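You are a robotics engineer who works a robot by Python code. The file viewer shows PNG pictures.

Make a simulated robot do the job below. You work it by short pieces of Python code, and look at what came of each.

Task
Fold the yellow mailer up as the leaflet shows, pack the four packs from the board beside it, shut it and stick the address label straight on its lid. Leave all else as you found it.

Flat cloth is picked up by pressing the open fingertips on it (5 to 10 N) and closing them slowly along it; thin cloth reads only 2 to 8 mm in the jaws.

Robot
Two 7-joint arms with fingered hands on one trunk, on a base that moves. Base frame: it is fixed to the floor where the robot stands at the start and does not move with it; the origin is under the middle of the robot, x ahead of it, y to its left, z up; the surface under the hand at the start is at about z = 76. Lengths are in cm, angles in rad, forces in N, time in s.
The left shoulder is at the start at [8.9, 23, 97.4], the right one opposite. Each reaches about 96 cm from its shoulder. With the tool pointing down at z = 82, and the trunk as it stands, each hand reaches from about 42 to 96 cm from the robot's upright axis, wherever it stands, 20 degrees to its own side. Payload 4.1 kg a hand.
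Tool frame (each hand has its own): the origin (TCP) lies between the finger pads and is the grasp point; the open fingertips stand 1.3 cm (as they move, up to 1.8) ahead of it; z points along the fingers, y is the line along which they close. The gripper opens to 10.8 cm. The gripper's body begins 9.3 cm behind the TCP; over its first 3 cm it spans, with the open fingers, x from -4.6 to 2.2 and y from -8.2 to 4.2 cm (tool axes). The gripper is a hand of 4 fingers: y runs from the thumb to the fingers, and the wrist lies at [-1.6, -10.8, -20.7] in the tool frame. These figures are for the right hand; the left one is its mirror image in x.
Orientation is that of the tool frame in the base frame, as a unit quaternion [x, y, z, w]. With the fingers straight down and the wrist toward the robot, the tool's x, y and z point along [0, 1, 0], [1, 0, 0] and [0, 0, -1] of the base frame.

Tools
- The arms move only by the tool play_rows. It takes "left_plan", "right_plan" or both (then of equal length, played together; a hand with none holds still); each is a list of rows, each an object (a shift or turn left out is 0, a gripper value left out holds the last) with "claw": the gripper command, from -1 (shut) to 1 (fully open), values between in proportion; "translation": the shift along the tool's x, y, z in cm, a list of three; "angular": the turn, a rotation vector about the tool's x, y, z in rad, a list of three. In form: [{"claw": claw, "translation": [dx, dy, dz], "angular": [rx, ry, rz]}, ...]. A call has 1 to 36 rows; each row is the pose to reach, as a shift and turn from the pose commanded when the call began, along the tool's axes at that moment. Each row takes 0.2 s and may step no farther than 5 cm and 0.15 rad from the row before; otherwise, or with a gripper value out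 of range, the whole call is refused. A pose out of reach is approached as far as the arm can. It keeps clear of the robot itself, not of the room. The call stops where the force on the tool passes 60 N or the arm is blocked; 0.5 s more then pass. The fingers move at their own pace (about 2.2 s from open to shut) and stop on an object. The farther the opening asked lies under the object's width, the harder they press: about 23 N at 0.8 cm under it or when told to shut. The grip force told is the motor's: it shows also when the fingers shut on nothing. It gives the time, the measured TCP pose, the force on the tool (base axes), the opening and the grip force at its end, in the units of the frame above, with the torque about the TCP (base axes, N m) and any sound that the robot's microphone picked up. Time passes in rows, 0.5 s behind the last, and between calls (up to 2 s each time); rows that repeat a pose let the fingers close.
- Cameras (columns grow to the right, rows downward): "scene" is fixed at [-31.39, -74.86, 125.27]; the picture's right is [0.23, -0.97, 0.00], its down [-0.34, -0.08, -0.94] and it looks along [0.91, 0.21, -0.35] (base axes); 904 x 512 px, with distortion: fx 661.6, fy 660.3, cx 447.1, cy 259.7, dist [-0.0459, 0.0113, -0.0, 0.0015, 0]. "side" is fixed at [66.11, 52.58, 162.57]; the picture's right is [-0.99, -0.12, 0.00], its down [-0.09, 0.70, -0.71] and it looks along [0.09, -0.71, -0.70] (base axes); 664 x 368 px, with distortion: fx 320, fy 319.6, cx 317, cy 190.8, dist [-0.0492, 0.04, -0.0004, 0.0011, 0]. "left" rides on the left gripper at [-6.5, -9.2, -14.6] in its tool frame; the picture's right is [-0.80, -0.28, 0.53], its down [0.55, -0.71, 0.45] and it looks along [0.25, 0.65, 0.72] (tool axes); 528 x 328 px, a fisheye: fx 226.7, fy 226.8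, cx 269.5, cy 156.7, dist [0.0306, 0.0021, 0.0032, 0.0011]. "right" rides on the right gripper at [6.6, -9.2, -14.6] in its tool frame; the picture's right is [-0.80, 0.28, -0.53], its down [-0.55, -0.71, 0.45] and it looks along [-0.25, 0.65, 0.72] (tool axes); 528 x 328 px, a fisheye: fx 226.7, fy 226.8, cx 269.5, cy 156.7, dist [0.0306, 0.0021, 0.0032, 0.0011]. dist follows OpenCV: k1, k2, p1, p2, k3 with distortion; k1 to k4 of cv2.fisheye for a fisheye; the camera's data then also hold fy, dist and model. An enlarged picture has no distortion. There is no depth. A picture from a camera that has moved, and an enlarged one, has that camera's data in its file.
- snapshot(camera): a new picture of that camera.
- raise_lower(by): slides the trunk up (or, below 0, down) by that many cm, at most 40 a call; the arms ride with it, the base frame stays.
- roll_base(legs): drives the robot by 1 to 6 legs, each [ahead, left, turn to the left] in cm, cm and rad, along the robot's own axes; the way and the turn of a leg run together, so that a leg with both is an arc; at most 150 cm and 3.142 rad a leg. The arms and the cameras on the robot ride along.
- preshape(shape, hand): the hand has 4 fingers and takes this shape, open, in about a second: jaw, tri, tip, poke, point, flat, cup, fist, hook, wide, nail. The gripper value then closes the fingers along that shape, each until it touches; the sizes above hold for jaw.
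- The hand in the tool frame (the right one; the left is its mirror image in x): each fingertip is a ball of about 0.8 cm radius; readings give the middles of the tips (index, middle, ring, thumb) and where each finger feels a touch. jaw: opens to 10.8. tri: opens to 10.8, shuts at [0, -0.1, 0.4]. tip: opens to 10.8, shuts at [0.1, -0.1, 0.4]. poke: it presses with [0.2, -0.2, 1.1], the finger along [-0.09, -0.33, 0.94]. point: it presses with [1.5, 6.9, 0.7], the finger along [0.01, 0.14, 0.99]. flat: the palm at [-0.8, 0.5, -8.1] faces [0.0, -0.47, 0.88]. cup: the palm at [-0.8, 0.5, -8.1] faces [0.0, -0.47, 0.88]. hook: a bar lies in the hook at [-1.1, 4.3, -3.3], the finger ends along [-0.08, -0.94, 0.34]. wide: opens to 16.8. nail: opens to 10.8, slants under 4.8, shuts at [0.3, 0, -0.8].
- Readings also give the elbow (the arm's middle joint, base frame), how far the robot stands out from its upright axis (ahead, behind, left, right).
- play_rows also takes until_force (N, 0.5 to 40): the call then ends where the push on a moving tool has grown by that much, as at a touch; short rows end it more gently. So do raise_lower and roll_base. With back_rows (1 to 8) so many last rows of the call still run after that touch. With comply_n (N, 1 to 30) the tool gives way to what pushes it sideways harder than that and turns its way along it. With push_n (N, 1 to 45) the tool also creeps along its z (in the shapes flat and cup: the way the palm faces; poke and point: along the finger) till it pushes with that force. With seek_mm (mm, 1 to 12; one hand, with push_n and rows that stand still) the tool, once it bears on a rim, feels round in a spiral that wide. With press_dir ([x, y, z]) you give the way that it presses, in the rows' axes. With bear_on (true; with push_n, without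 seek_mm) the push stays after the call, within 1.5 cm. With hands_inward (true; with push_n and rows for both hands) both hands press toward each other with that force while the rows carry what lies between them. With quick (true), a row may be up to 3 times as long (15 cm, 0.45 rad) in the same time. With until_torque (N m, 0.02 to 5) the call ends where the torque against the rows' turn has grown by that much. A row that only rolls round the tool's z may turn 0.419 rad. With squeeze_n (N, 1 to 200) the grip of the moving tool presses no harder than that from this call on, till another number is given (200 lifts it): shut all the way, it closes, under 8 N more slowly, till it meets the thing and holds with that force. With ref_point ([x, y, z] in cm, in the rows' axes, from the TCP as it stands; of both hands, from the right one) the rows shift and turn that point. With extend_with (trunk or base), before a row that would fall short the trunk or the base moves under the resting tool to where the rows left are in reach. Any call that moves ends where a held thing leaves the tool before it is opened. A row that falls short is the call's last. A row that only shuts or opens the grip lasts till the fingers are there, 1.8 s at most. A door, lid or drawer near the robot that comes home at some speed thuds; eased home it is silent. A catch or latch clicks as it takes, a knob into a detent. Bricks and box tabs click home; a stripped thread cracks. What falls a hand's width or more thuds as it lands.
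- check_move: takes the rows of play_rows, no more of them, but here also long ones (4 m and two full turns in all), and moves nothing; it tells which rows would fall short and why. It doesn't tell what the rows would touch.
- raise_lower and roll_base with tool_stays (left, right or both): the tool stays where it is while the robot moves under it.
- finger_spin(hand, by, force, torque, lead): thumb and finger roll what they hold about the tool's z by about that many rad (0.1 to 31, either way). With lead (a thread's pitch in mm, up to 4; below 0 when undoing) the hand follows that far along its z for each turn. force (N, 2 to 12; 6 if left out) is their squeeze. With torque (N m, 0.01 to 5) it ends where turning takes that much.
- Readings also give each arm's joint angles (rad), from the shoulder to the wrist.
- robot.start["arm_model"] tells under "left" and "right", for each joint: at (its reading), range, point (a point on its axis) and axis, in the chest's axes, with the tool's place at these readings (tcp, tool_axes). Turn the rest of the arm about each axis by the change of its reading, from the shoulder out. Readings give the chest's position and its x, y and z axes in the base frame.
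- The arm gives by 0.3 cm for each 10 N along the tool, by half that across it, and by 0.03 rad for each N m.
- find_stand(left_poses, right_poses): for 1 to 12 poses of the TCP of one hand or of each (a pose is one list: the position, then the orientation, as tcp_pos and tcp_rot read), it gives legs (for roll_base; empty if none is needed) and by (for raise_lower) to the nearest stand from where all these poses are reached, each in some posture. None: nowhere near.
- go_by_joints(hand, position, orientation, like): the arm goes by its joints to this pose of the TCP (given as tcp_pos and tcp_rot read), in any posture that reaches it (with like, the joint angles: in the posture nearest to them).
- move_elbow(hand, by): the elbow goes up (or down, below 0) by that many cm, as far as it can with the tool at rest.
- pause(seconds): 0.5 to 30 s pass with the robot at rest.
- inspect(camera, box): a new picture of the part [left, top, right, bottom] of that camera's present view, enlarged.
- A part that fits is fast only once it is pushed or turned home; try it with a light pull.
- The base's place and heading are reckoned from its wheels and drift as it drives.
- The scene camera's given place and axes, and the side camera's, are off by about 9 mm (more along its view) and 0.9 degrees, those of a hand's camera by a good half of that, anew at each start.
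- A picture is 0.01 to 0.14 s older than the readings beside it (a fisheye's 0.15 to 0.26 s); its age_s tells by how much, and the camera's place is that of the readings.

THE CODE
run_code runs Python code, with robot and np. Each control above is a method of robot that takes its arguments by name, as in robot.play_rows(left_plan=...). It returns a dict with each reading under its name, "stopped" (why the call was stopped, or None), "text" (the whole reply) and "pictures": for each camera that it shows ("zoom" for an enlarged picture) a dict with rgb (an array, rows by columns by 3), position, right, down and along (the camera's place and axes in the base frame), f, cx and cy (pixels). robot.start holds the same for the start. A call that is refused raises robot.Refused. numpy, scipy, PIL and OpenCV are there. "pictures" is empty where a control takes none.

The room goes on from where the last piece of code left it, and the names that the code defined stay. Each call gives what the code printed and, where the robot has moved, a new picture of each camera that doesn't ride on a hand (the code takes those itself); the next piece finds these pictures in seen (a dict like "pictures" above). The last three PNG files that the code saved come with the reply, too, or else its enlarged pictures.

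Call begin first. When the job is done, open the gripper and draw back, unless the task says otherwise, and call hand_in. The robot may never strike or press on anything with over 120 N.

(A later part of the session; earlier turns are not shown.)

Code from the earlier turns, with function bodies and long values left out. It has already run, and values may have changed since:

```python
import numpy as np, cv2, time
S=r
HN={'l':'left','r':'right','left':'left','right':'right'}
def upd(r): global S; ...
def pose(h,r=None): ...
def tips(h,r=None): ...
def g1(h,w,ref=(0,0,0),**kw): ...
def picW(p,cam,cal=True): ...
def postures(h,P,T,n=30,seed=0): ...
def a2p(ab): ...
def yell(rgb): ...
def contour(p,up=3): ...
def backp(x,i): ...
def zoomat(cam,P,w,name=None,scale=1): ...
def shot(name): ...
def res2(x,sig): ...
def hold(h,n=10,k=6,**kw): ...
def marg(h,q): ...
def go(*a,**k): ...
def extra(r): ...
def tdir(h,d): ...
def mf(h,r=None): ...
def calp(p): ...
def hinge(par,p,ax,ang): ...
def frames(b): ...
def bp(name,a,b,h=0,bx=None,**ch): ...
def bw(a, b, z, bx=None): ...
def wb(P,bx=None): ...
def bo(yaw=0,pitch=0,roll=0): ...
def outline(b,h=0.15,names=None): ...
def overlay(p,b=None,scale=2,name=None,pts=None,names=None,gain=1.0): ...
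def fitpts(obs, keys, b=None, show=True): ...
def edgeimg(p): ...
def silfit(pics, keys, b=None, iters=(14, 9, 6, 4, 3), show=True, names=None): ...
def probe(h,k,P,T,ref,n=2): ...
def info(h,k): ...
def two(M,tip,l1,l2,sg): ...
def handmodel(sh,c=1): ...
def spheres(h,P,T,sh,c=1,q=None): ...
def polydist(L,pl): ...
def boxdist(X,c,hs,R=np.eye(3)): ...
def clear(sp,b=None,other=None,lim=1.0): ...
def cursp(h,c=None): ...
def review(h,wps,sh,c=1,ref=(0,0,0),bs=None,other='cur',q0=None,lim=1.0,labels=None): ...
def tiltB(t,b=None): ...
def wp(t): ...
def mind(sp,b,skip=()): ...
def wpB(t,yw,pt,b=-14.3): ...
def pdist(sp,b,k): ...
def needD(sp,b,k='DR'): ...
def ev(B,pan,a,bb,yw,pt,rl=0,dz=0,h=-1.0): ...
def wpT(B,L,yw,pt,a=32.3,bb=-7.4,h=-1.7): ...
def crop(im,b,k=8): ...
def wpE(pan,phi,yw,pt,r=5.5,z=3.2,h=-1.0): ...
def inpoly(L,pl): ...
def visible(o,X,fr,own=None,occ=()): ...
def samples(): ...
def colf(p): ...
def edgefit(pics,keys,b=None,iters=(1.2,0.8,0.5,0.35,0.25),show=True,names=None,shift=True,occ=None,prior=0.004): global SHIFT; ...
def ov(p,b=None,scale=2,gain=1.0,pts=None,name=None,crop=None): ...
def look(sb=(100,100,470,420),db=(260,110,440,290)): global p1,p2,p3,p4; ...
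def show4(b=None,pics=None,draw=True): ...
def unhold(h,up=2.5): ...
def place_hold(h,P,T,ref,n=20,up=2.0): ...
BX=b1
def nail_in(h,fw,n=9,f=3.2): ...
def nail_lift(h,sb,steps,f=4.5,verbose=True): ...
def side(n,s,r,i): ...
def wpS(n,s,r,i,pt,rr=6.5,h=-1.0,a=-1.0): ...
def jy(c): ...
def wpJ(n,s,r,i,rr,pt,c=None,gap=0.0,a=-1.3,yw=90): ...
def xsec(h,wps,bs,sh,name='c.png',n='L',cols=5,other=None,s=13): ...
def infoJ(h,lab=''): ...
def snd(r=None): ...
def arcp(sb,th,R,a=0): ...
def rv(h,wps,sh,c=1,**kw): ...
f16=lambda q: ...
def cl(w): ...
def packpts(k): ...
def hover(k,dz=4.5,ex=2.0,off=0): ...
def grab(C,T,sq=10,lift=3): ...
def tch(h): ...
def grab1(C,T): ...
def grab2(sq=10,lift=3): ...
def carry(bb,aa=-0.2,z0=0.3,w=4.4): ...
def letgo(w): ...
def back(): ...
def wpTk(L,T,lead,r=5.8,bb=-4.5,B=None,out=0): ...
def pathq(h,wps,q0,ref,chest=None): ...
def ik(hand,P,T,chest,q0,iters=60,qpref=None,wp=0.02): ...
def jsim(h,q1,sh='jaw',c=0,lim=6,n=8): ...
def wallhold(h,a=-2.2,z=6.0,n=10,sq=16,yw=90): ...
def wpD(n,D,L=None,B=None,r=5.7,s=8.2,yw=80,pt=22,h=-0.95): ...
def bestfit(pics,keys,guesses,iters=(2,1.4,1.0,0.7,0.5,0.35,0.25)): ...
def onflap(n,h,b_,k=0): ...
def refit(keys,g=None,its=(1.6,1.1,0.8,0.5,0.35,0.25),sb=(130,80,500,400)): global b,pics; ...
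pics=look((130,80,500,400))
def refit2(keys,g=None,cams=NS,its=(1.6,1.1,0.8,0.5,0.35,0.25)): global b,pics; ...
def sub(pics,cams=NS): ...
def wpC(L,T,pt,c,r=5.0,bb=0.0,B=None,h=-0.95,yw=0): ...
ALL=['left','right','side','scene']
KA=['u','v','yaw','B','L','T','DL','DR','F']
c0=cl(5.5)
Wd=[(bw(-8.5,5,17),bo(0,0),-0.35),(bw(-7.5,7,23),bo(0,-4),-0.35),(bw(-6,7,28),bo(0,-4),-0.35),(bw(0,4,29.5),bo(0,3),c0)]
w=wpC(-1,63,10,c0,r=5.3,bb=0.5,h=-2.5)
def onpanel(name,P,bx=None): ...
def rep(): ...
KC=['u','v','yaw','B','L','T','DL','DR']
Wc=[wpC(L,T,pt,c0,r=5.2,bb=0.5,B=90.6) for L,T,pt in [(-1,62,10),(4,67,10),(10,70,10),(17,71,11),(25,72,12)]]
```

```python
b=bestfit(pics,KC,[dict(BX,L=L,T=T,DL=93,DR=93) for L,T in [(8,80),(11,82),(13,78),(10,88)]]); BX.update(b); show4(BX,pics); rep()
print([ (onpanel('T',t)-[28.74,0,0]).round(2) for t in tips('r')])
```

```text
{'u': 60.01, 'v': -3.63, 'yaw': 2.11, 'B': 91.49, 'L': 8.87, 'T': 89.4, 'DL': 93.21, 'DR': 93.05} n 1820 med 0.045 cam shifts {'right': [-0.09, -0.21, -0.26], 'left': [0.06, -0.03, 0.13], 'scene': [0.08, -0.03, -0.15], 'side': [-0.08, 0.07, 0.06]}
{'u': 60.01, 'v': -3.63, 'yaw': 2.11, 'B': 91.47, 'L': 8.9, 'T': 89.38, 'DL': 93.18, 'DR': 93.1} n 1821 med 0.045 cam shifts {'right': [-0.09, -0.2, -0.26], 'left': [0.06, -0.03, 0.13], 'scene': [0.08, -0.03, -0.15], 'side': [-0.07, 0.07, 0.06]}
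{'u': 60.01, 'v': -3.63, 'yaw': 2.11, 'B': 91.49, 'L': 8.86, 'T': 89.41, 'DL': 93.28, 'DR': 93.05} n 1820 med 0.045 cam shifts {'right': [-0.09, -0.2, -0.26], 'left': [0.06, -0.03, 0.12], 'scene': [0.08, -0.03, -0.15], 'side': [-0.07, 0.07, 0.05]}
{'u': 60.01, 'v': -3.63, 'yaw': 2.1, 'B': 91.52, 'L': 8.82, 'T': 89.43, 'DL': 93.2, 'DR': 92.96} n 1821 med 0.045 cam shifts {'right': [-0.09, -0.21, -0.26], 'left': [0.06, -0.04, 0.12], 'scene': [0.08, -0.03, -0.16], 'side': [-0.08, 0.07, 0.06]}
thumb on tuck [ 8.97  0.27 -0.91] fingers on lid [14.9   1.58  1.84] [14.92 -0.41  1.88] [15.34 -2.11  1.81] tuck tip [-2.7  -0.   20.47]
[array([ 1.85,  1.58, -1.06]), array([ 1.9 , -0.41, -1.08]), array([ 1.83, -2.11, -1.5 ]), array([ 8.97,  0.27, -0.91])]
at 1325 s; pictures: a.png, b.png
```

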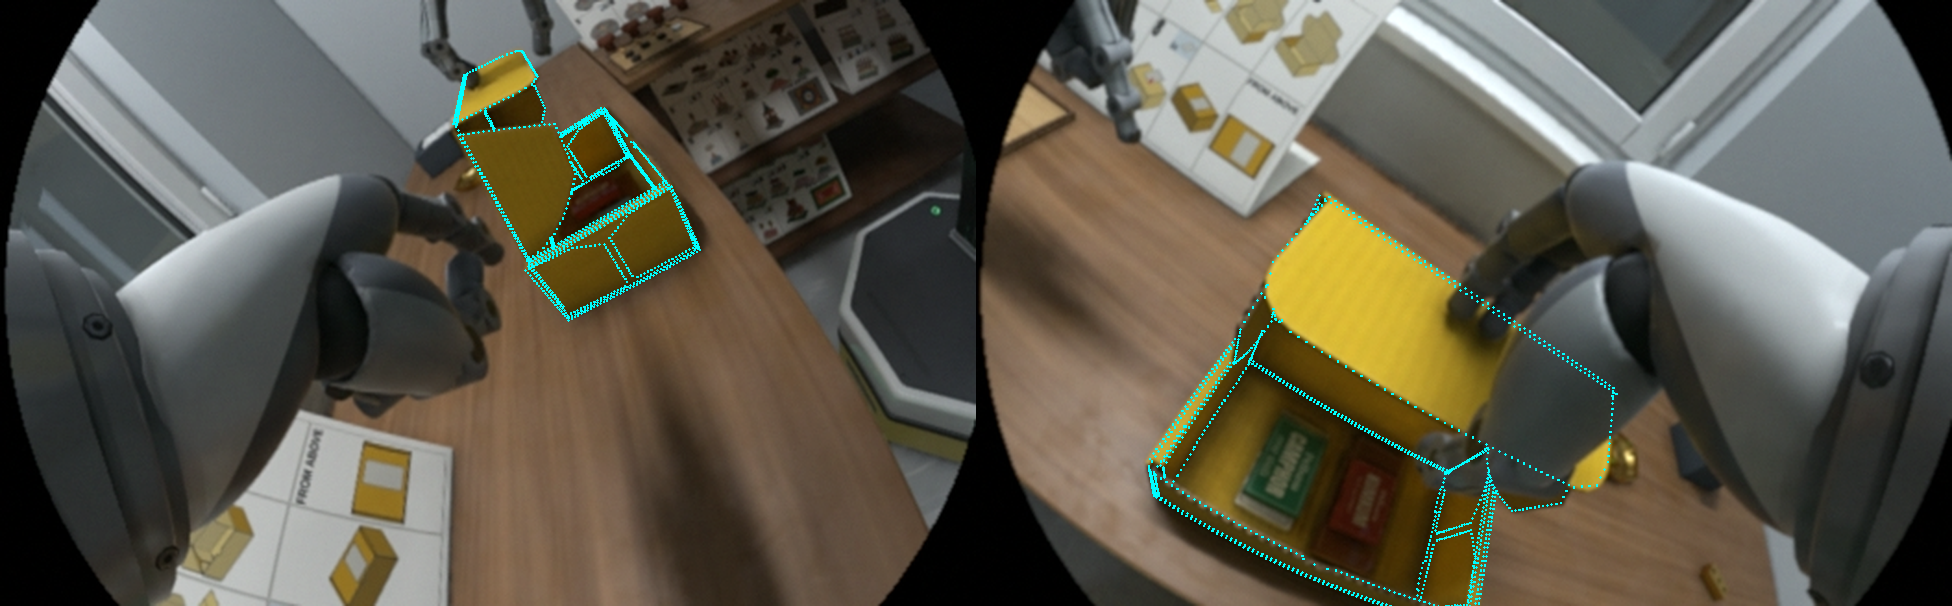

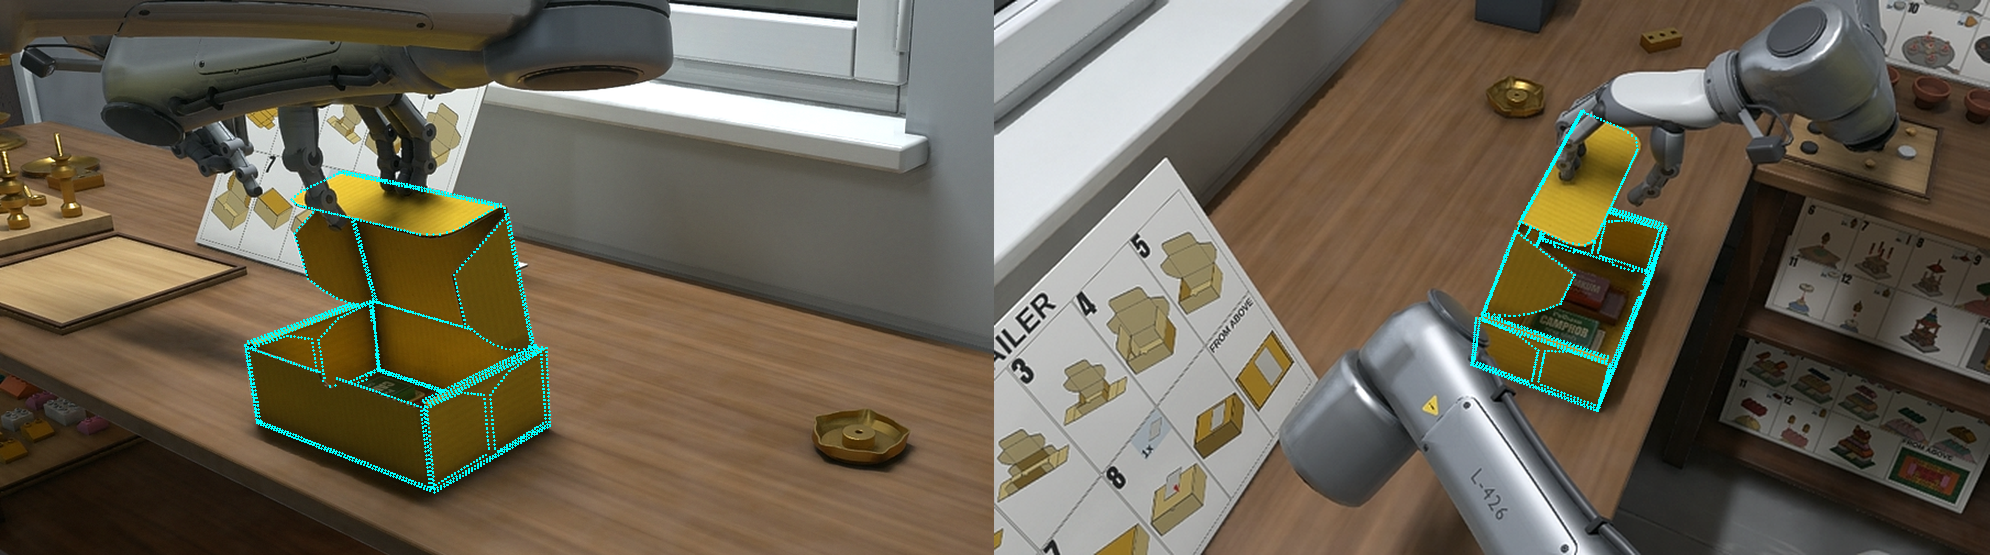

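```python
upd(robot.pause(seconds=1.0))
def moments(h='r',F0=np.array([0.3,0.1,0.2])):
    P,T=pose(h); t=S.get(HN[h]+'_touch'); F=-(mf(h)-F0)
    out=[]
    if t:
        for k,c in enumerate(t):
            if c is None: continue
            C=P+T@np.array(c); ax=bw(0,1,0)-bw(0,0,0)
            mT=-np.cross(C-bp('T',28.74,0,0),F)@ax/100; mL=-np.cross(C-bp('L',14.92,0,0),F)@ax/100
            print('finger',k,'onT',(onpanel('T',C)-[28.74,0,0]).round(2),'onL',(onpanel('L',C)-[14.92,0,0]).round(2),'F',F.round(2),'M_T %.3f M_L %.3f'%(mT,mL))
    tq=np.array(S[HN[h]+'_wrist_torque']); print('torque(base)',tq, 'F',F.round(2))
moments()
z=zoomat('side',bw(4,10,9),14,name='c.png',scale=1)
```

```text
finger 1 onT [ 1.98 -0.69 -0.1 ] onL [13.94 -0.69  1.98] F [ 1.22 -0.44 -5.43] M_T 0.110 M_L 0.081
torque(base) [-0.11 -0.12  0.04] F [ 1.22 -0.44 -5.43]
at 1326 s; pictures: scene, side, c.png
```

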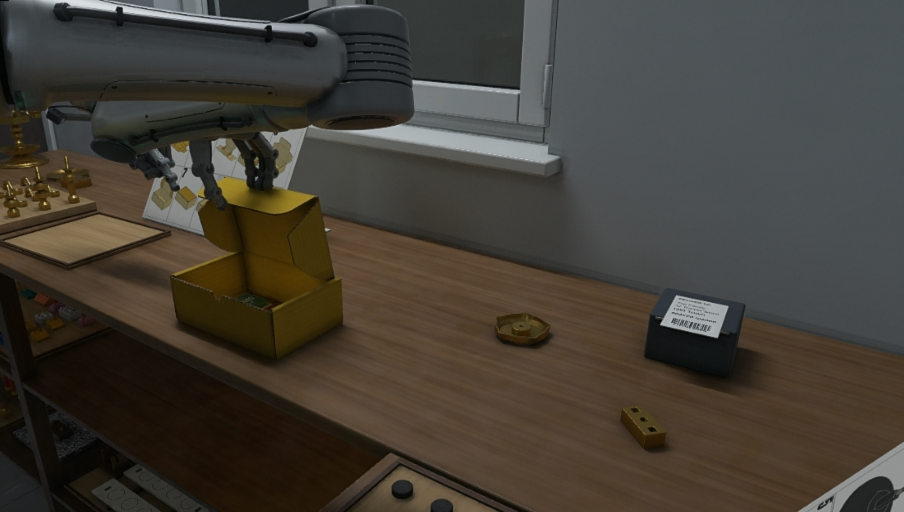

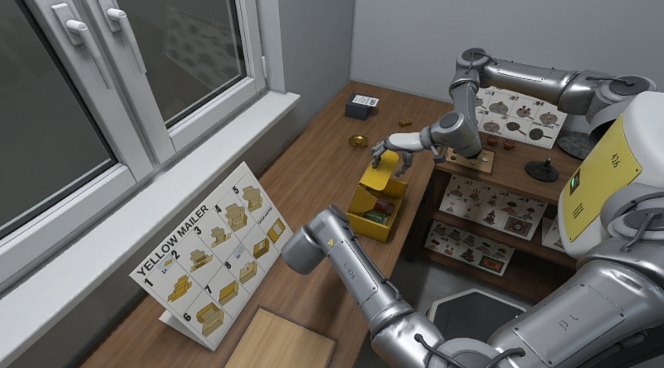

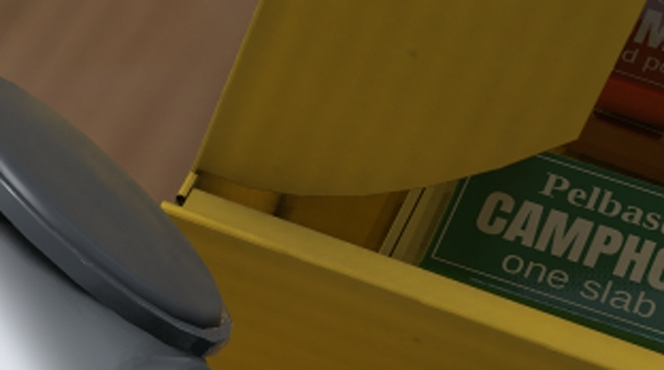

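```python
MF=np.array(S['right_fingertips'][1]); x=onpanel('T',tips('r')[1])-[28.74,0,0]; print(MF,x)
def wpF(L,T,pt,r,B=91.3): return (bp('T',28.74+r,x[1],x[2],B=B,L=L,T=T),bo(0,pt))
Wc=[wpF(L,T,pt,r) for L,T,pt,r in [(13,89,13,1.85),(18,88,14,1.8),(23,87,15,1.75),(28,85,16,1.7)]]
g1('r',Wc,MF,dp=0.6,hold=3,until_force=6); infoJ('r'); print(S['stopped'])
pics=look((130,80,500,400)); b=bestfit(pics,KC,[dict(BX,L=L,T=T) for L,T in [(28,85),(22,90)]]); BX.update(b); show4(BX,pics); rep(); moments()
```

```text
[-1.07  3.47  0.4 ] [ 1.89 -0.43 -1.06]
 mid [-1.94 -0.5  20.32] th [-8.81  0.16 18.59] w 5.58 gf 0.0 F [-0.8 -0.3  3.2] oth [ 0.  -0.1  0.2] touch x--- [] 
None
{'u': 59.94, 'v': -3.59, 'yaw': 1.66, 'B': 91.21, 'L': 26.15, 'T': 87.08, 'DL': 92.4, 'DR': 97.76} n 1736 med 0.037 cam shifts {'right': [0.17, -0.21, -0.36], 'left': [0.16, 0.0, 0.09], 'scene': [0.01, 0.01, -0.15], 'side': [-0.06, 0.02, -0.03]}
{'u': 59.94, 'v': -3.59, 'yaw': 1.66, 'B': 91.21, 'L': 26.16, 'T': 87.09, 'DL': 92.4, 'DR': 97.78} n 1736 med 0.037 cam shifts {'right': [0.17, -0.21, -0.36], 'left': [0.16, 0.0, 0.09], 'scene': [0.01, 0.01, -0.15], 'side': [-0.06, 0.02, -0.03]}
thumb on tuck [ 9.18  0.05 -2.38] fingers on lid [15.03  1.44  2.13] [15.04 -0.55  2.15] [15.41 -2.25  1.97] tuck tip [-6.02  0.   17.37]
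finger 0 onT [ 2.16  1.65 -0.3 ] onL [14.23  1.65  2.14] F [ 1.09  0.44 -2.97] M_T 0.069 M_L 0.122
torque(base) [ 0.   -0.1   0.02] F [ 1.09  0.44 -2.97]
at 1329 s; pictures: scene, side, a.png, b.png
```

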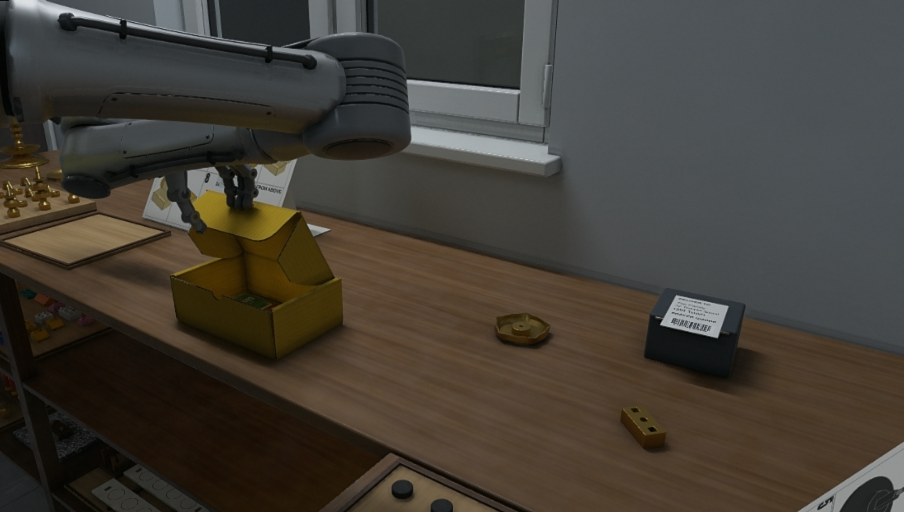

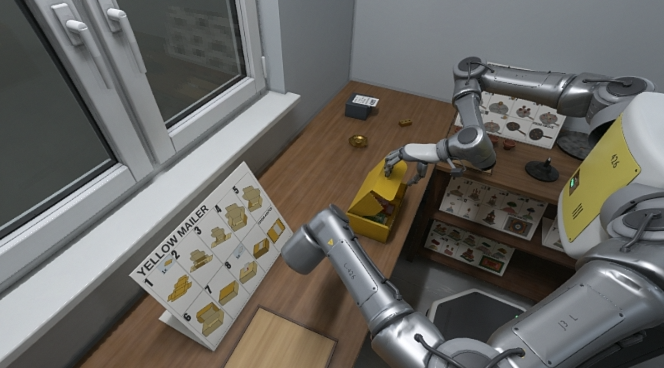

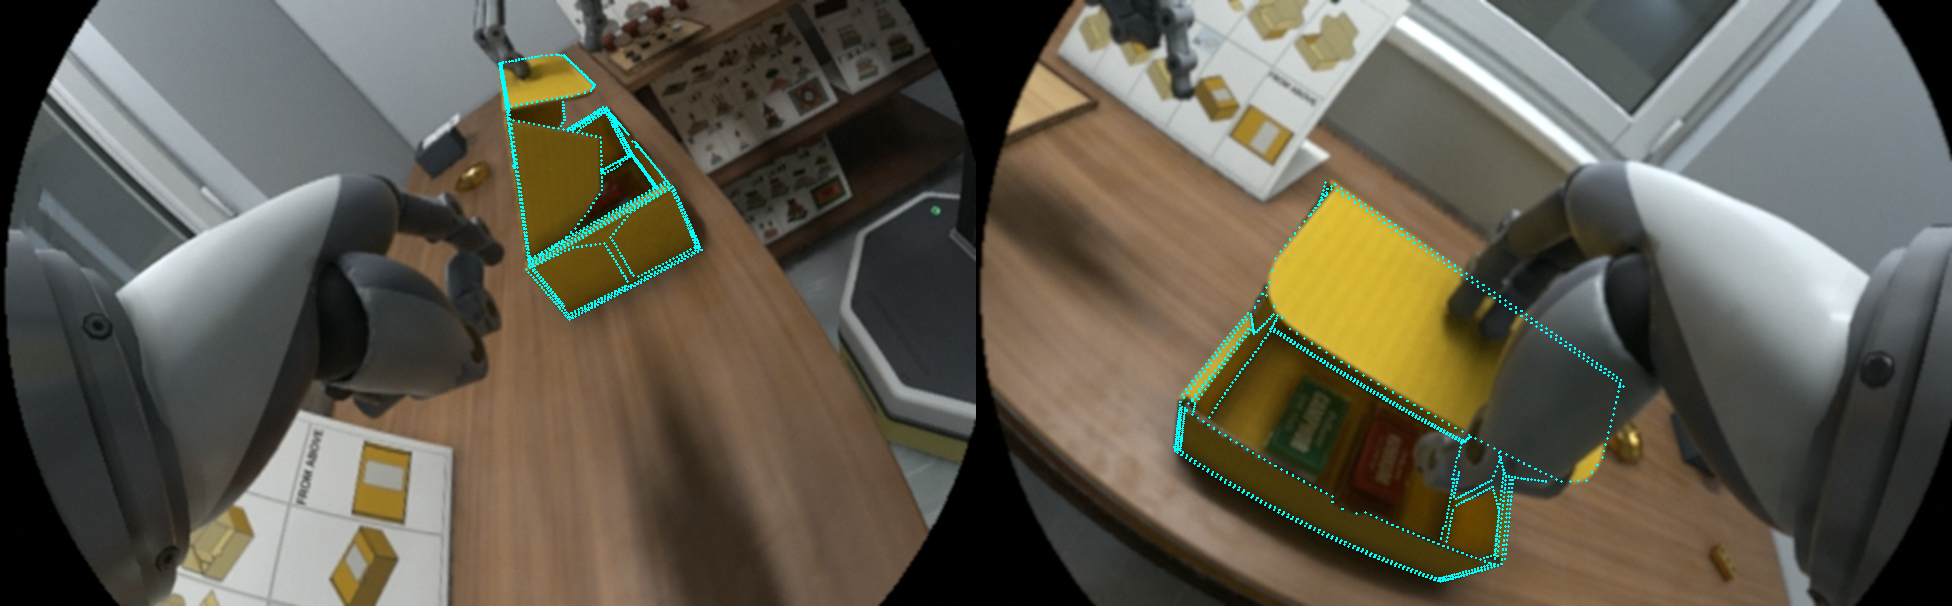

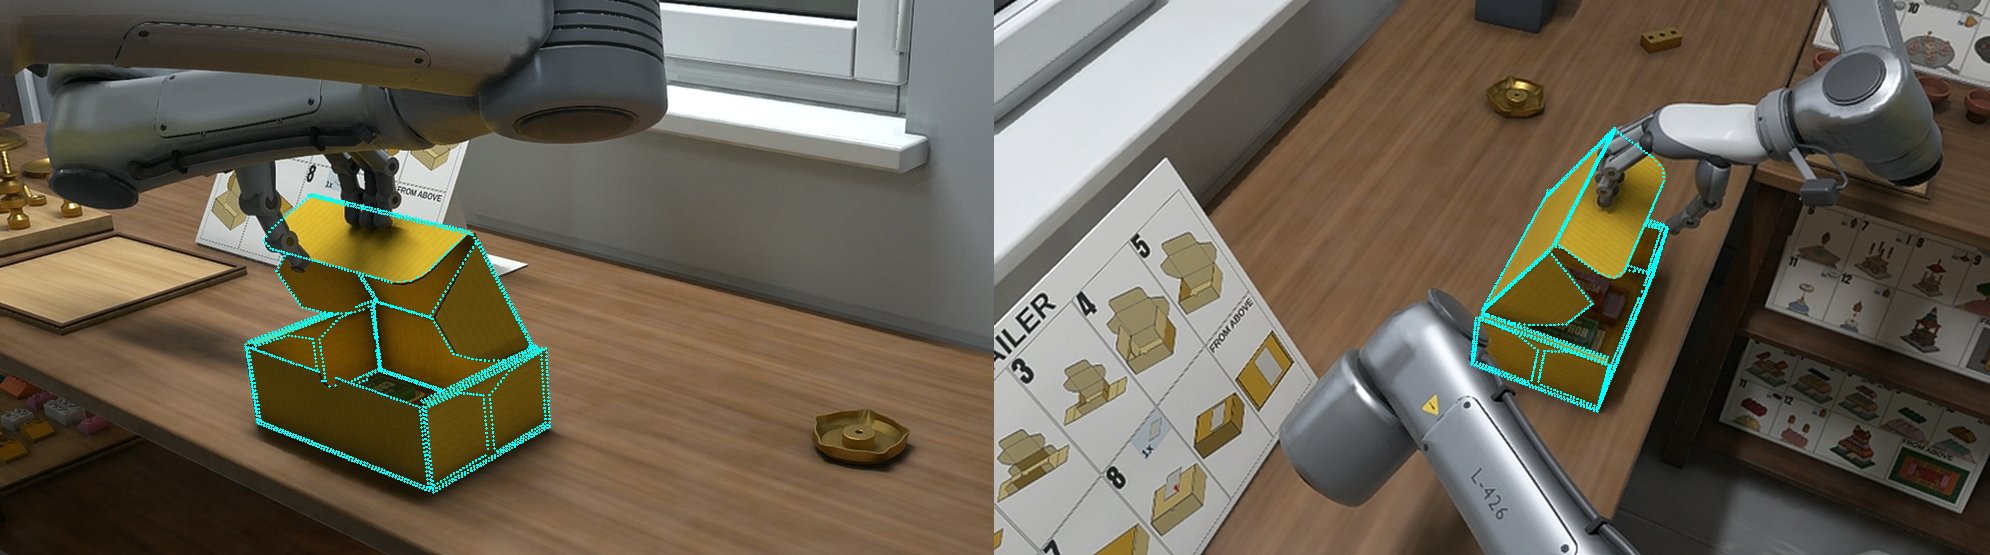

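```python
MF=np.array(S['right_fingertips'][1]); x=onpanel('T',tips('r')[1])-[28.74,0,0]; print(MF,x)
Wc=[wpF(L,T,pt,r) for L,T,pt,r in [(31,85,17,x[0]-0.05),(36,83,18,x[0]-0.1),(41,81,19,x[0]-0.15),(46,79,20,x[0]-0.2)]]
g1('r',Wc,MF,dp=0.6,hold=3,until_force=5); infoJ('r'); print(S['stopped'])
pics=look((130,80,500,400)); b=bestfit(pics,KC,[dict(BX,L=L,T=T,DR=93) for L,T in [(46,79),(41,85)]]); BX.update(b); show4(BX,pics); rep(); moments()
```

```text
[-1.07  3.47  0.4 ] [ 2.21 -0.55 -1.11]
 mid [-5.46 -0.51 17.02] th [-12.17   0.15  14.76] w 5.56 gf 0.1 F [-1.3  1.   2.8] oth [-0.  -0.1 -0.3] touch x--- [] 
None
{'u': 59.88, 'v': -3.56, 'yaw': 1.74, 'B': 90.81, 'L': 42.61, 'T': 88.1, 'DL': 93.98, 'DR': 96.86} n 1439 med 0.036 cam shifts {'right': [0.17, -0.05, -0.38], 'left': [0.07, -0.07, -0.03], 'scene': [0.03, 0.1, -0.23], 'side': [-0.07, -0.08, -0.2]}
{'u': 59.88, 'v': -3.56, 'yaw': 1.75, 'B': 90.77, 'L': 42.67, 'T': 88.07, 'DL': 94.05, 'DR': 95.04} n 1438 med 0.036 cam shifts {'right': [0.17, -0.05, -0.38], 'left': [0.07, -0.07, -0.03], 'scene': [0.03, 0.1, -0.23], 'side': [-0.07, -0.08, -0.2]}
thumb on tuck [ 9.34  0.14 -3.96] fingers on lid [15.16  1.34  2.76] [15.12 -0.54  2.78] [15.47 -2.24  2.53] tuck tip [-7.99  0.   13.32]
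finger 0 onT [ 2.98  1.54 -0.29] onL [14.21  1.54  2.96] F [ 1.67 -0.85 -2.6 ] M_T 0.092 M_L 0.174
torque(base) [ 0.02 -0.08  0.02] F [ 1.67 -0.85 -2.6 ]
at 1332 s; pictures: scene, side, a.png, b.png
```

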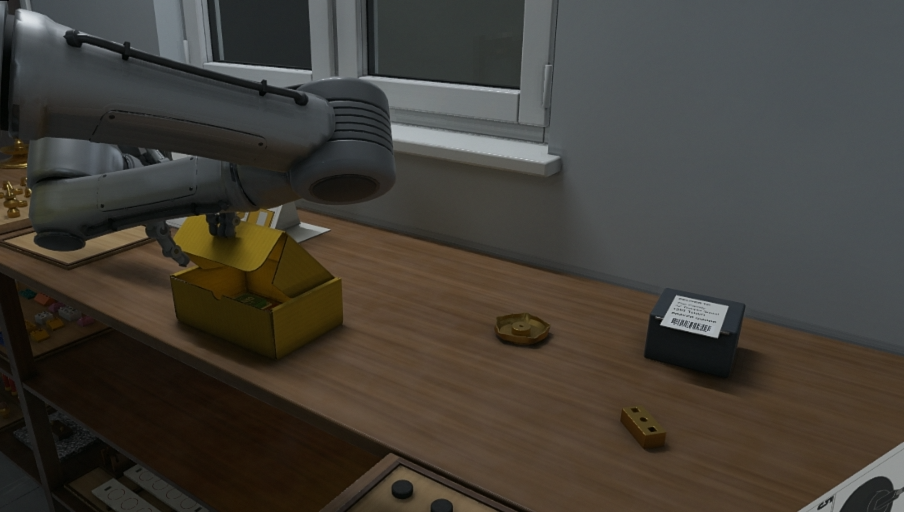

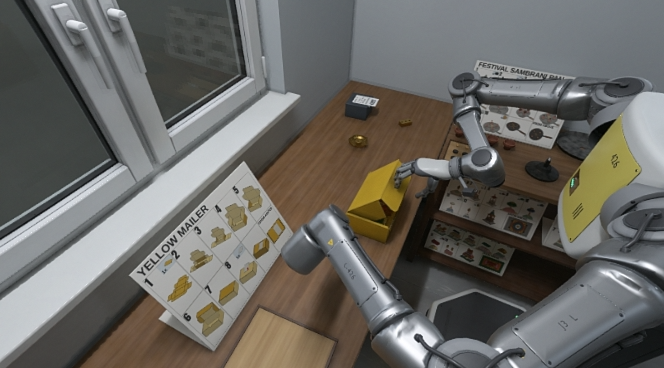

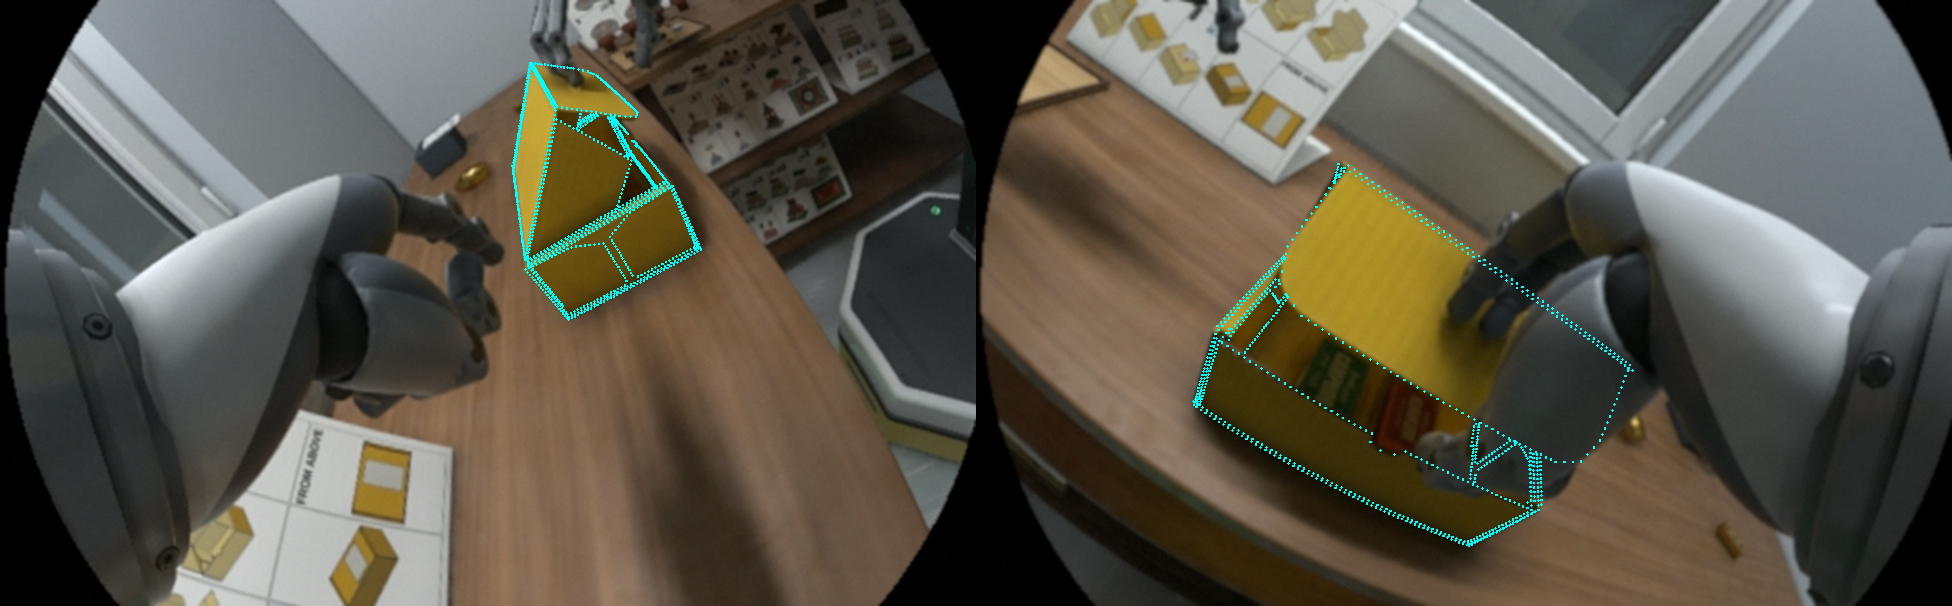

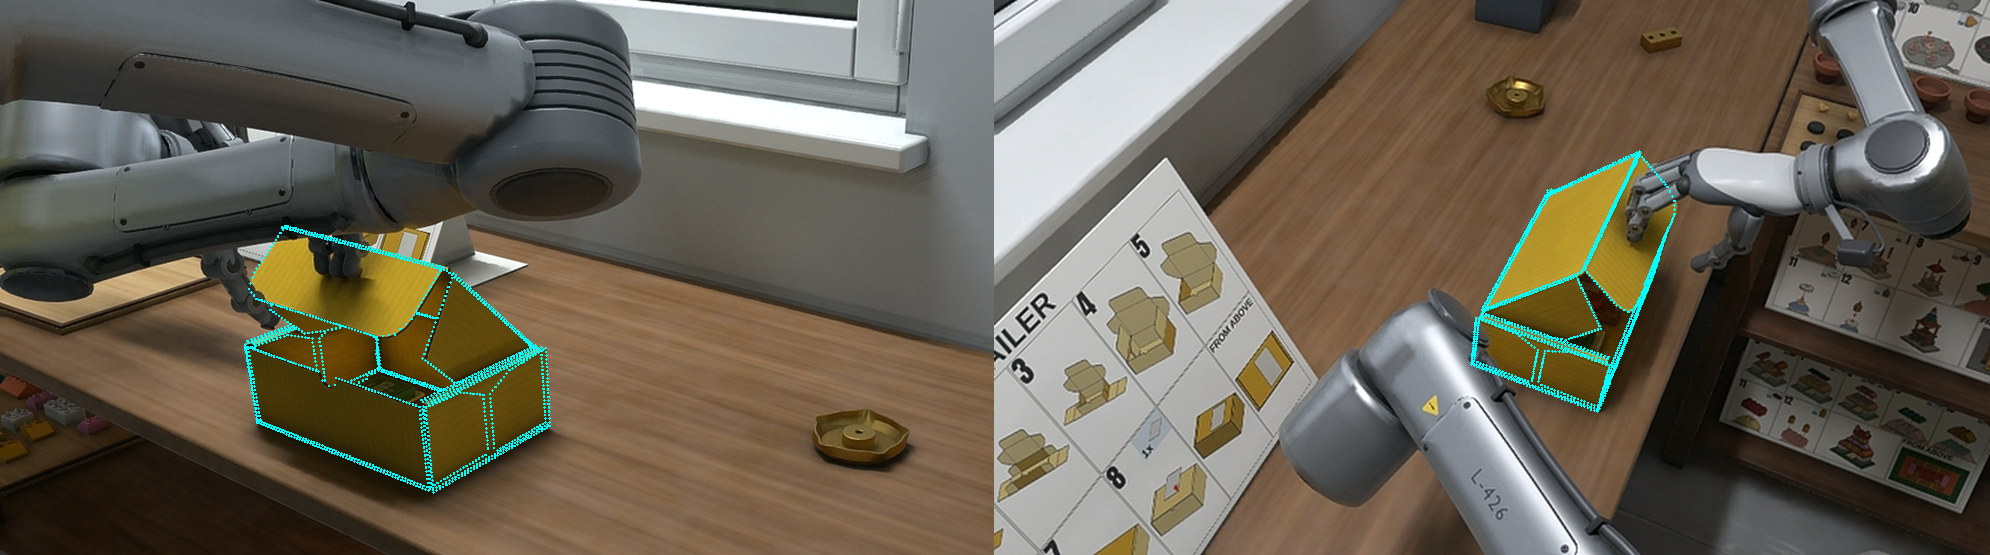

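```python
LP=np.array(S['left_fingertips'][0])
def wpL(L,s=10.5,bb=6.5,h=-1.0,yw=-80,pt=20,B=None):
    B=BX['B'] if B is None else B
    return (bp('L',14.92+s,bb,h,B=B,L=L),bo(yw,pt))
Wa=[(bw(4,15,20),bo(-80,17)),wpL(BX['L'],h=-3.5),wpL(BX['L'],h=-1.6)]
assert rv('l',Wa,'point',ref=LP,lim=3)
g1('l',Wa,LP,dp=1.5,hold=2); info('l',0)
refit2(KC[:6],cams=ALL); show4(BX,pics); print(onpanel('L',tips('l')[0])-[14.92,0,0]); rep()
```

```text
0 ok m0.69 j4 q6 -0.8 ez113 
1 ok m0.61 j4 q6 -0.7 ez108 L:idx3 2.6
2 ok m0.58 j4 q6 -0.7 ez107 L:idx3 0.7,th3 1.5 | T:th3 2.3,idx3 2.4 | DL:th3 1.6,th2 2.4
tip [ 1.02  6.5  16.61] F [-0.2  0.1 -0. ] other [-1.9 -0.   2.3] c None 
{'u': 59.94, 'v': -3.69, 'yaw': 1.82, 'B': 90.88, 'L': 41.91, 'T': 87.9} n 1345 med 0.035 cam shifts {'right': [0.08, -0.15, -0.43], 'left': [-0.1, -0.04, 0.06], 'scene': [0.02, -0.01, -0.24], 'side': [-0.01, 0.04, -0.14]}
[10.44  6.63 -1.47]
thumb on tuck [ 9.73  0.25 -3.76] fingers on lid [14.89  1.49  3.09] [15.04 -0.45  3.13] [15.4  -2.15  2.89] tuck tip [-7.95 -0.   13.5 ]
at 1336 s; pictures: scene, side, a.png, b.png
```

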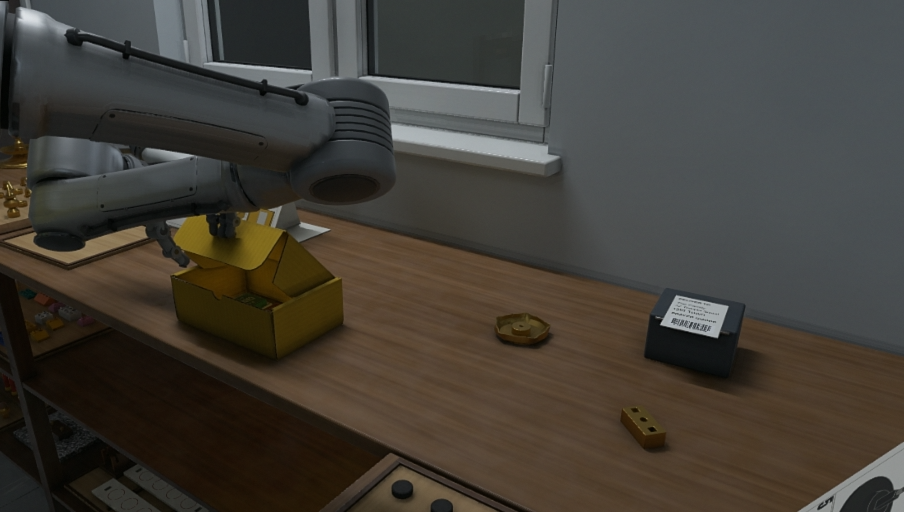

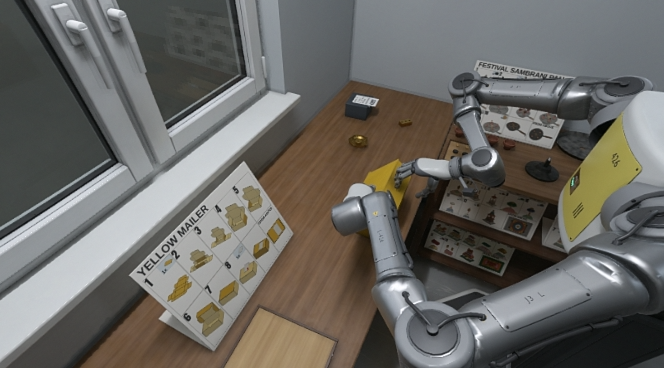

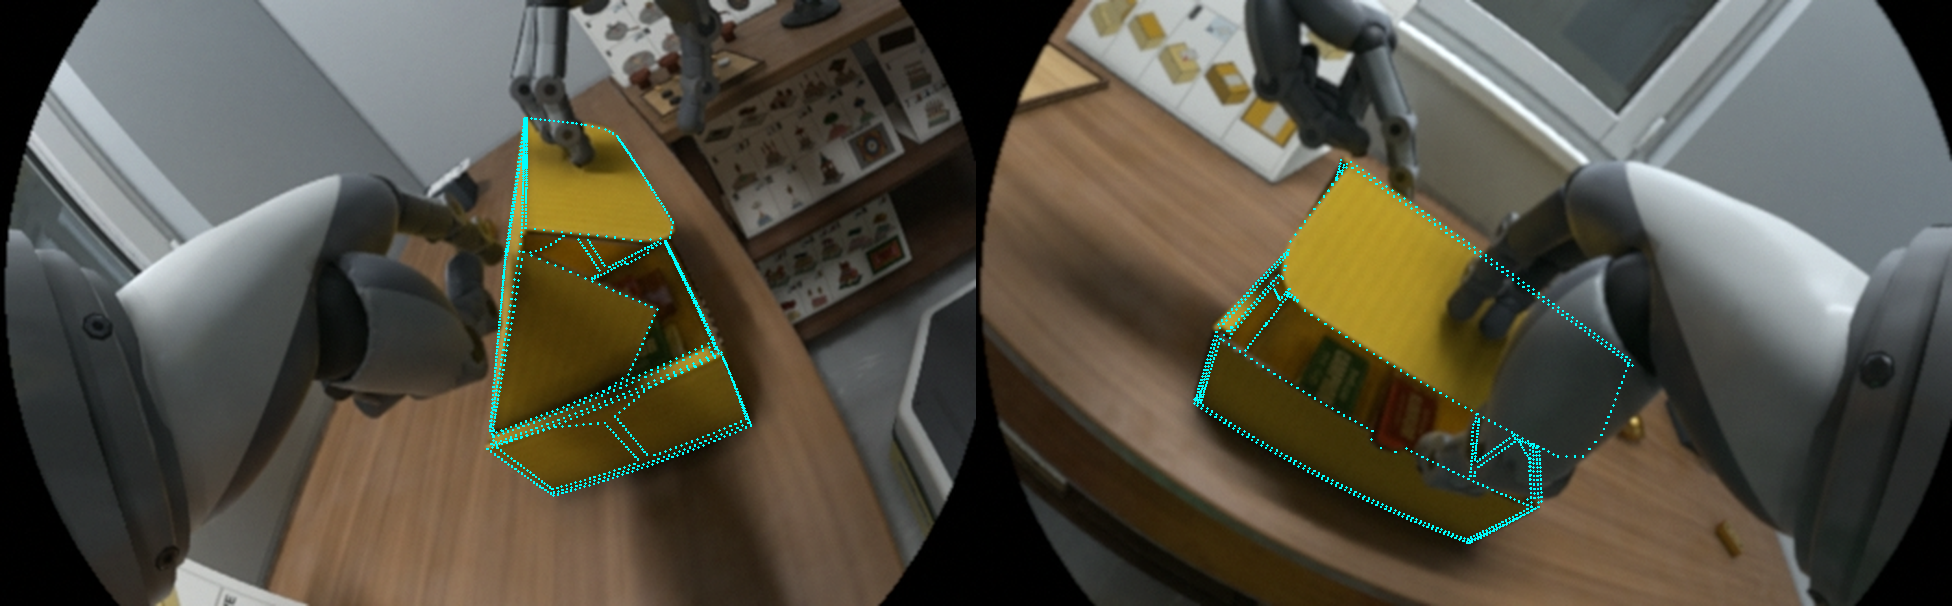

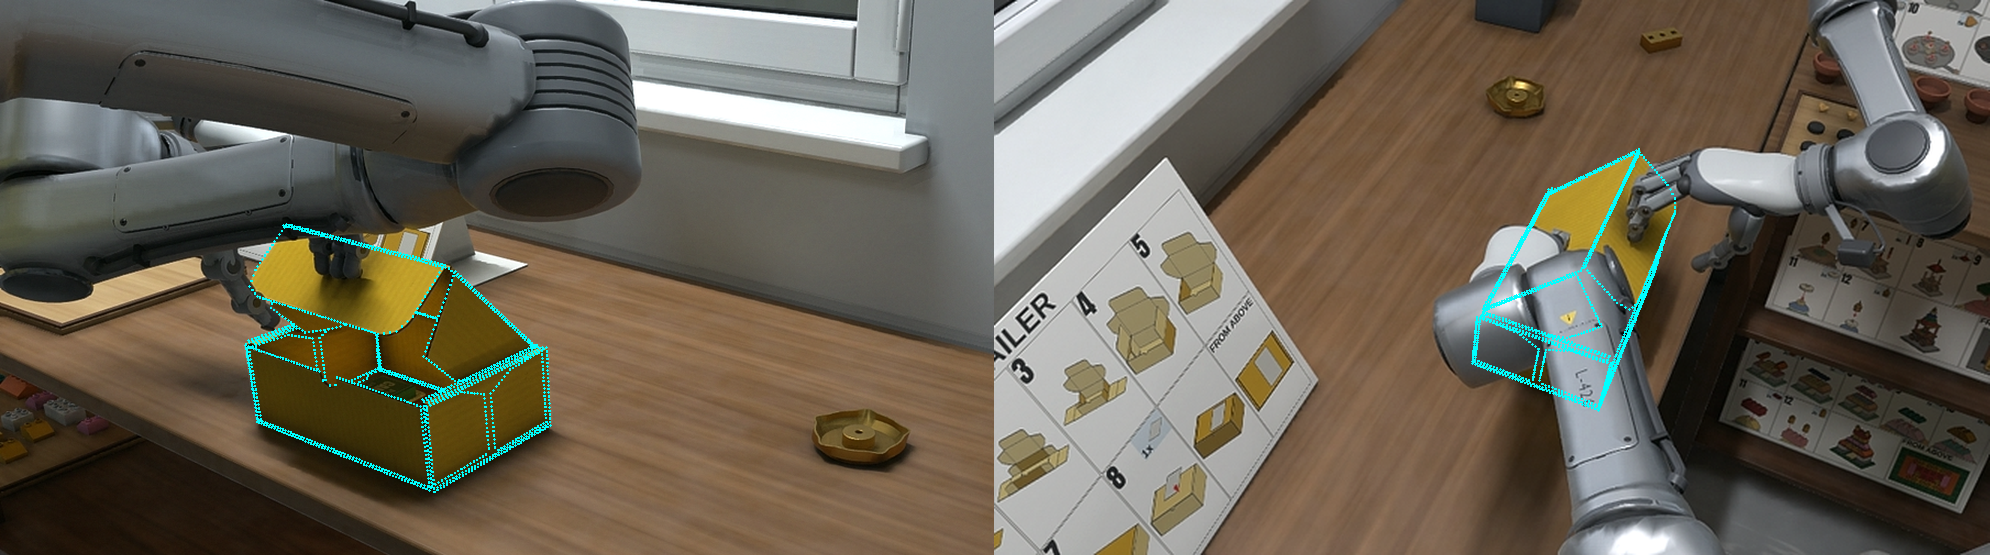

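```python
P,T=pose('r')
Wl=[wpL(43,s=10.5),wpL(48,s=10.7),wpL(53,s=10.8)]
Wr=[(P,T,c0),(P+[0,0,0.7],T,c0),(P+[0.6,0,1.2],T,c0)]
go(l=Wl,r=Wr,lref=LP,dp=0.4,hold=3); info('l',0); infoJ('r')
pics=look((130,80,500,400)); b=bestfit(pics,KC[:6],[dict(BX,L=L,T=T) for L,T in [(53,63),(50,72)]]); BX.update(b); show4(BX,pics); rep(); print(onpanel('L',tips('l')[0])-[14.92,0,0]); moments('l',np.zeros(3))
```

```text
tip [-1.12  6.41 15.3 ] F [ 1.  -0.   1.2] other [-0.1 -0.1  0.2] c [-0.33 -0.05 -0.4 ] 
 mid [-4.78 -0.46 17.92] th [-11.5    0.23  15.68] w 5.57 gf 0.0 F [-0.1 -0.1  0.2] oth [ 1.  -0.   1.2] touch None [] 
{'u': 59.52, 'v': -3.77, 'yaw': 3.23, 'B': 91.46, 'L': 49.03, 'T': 70.07} n 1216 med 0.032 cam shifts {'right': [0.03, -0.08, -0.45], 'left': [0.05, -0.02, 0.15], 'scene': [0.09, 0.02, -0.24], 'side': [-0.1, -0.0, -0.08]}
{'u': 59.52, 'v': -3.77, 'yaw': 3.23, 'B': 91.45, 'L': 49.04, 'T': 70.05} n 1215 med 0.032 cam shifts {'right': [0.03, -0.07, -0.45], 'left': [0.05, -0.02, 0.15], 'scene': [0.09, 0.02, -0.24], 'side': [-0.1, -0.0, -0.09]}
thumb on tuck [ 6.85  0.57 -2.82] fingers on lid [14.97  1.72 -0.58] [15.06 -0.28 -0.51] [15.41 -1.98 -0.77] tuck tip [-10.03   0.    13.2 ]
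[10.44  6.5  -0.92]
finger 0 onT [-1.54  6.47  3.04] onL [10.44  6.47 -0.41] F [-0.99  0.01 -1.2 ] M_T -0.053 M_L 0.162
torque(base) [-0.09  0.05  0.01] F [-0.99  0.01 -1.2 ]
at 1338 s; pictures: scene, side, a.png, b.png
```

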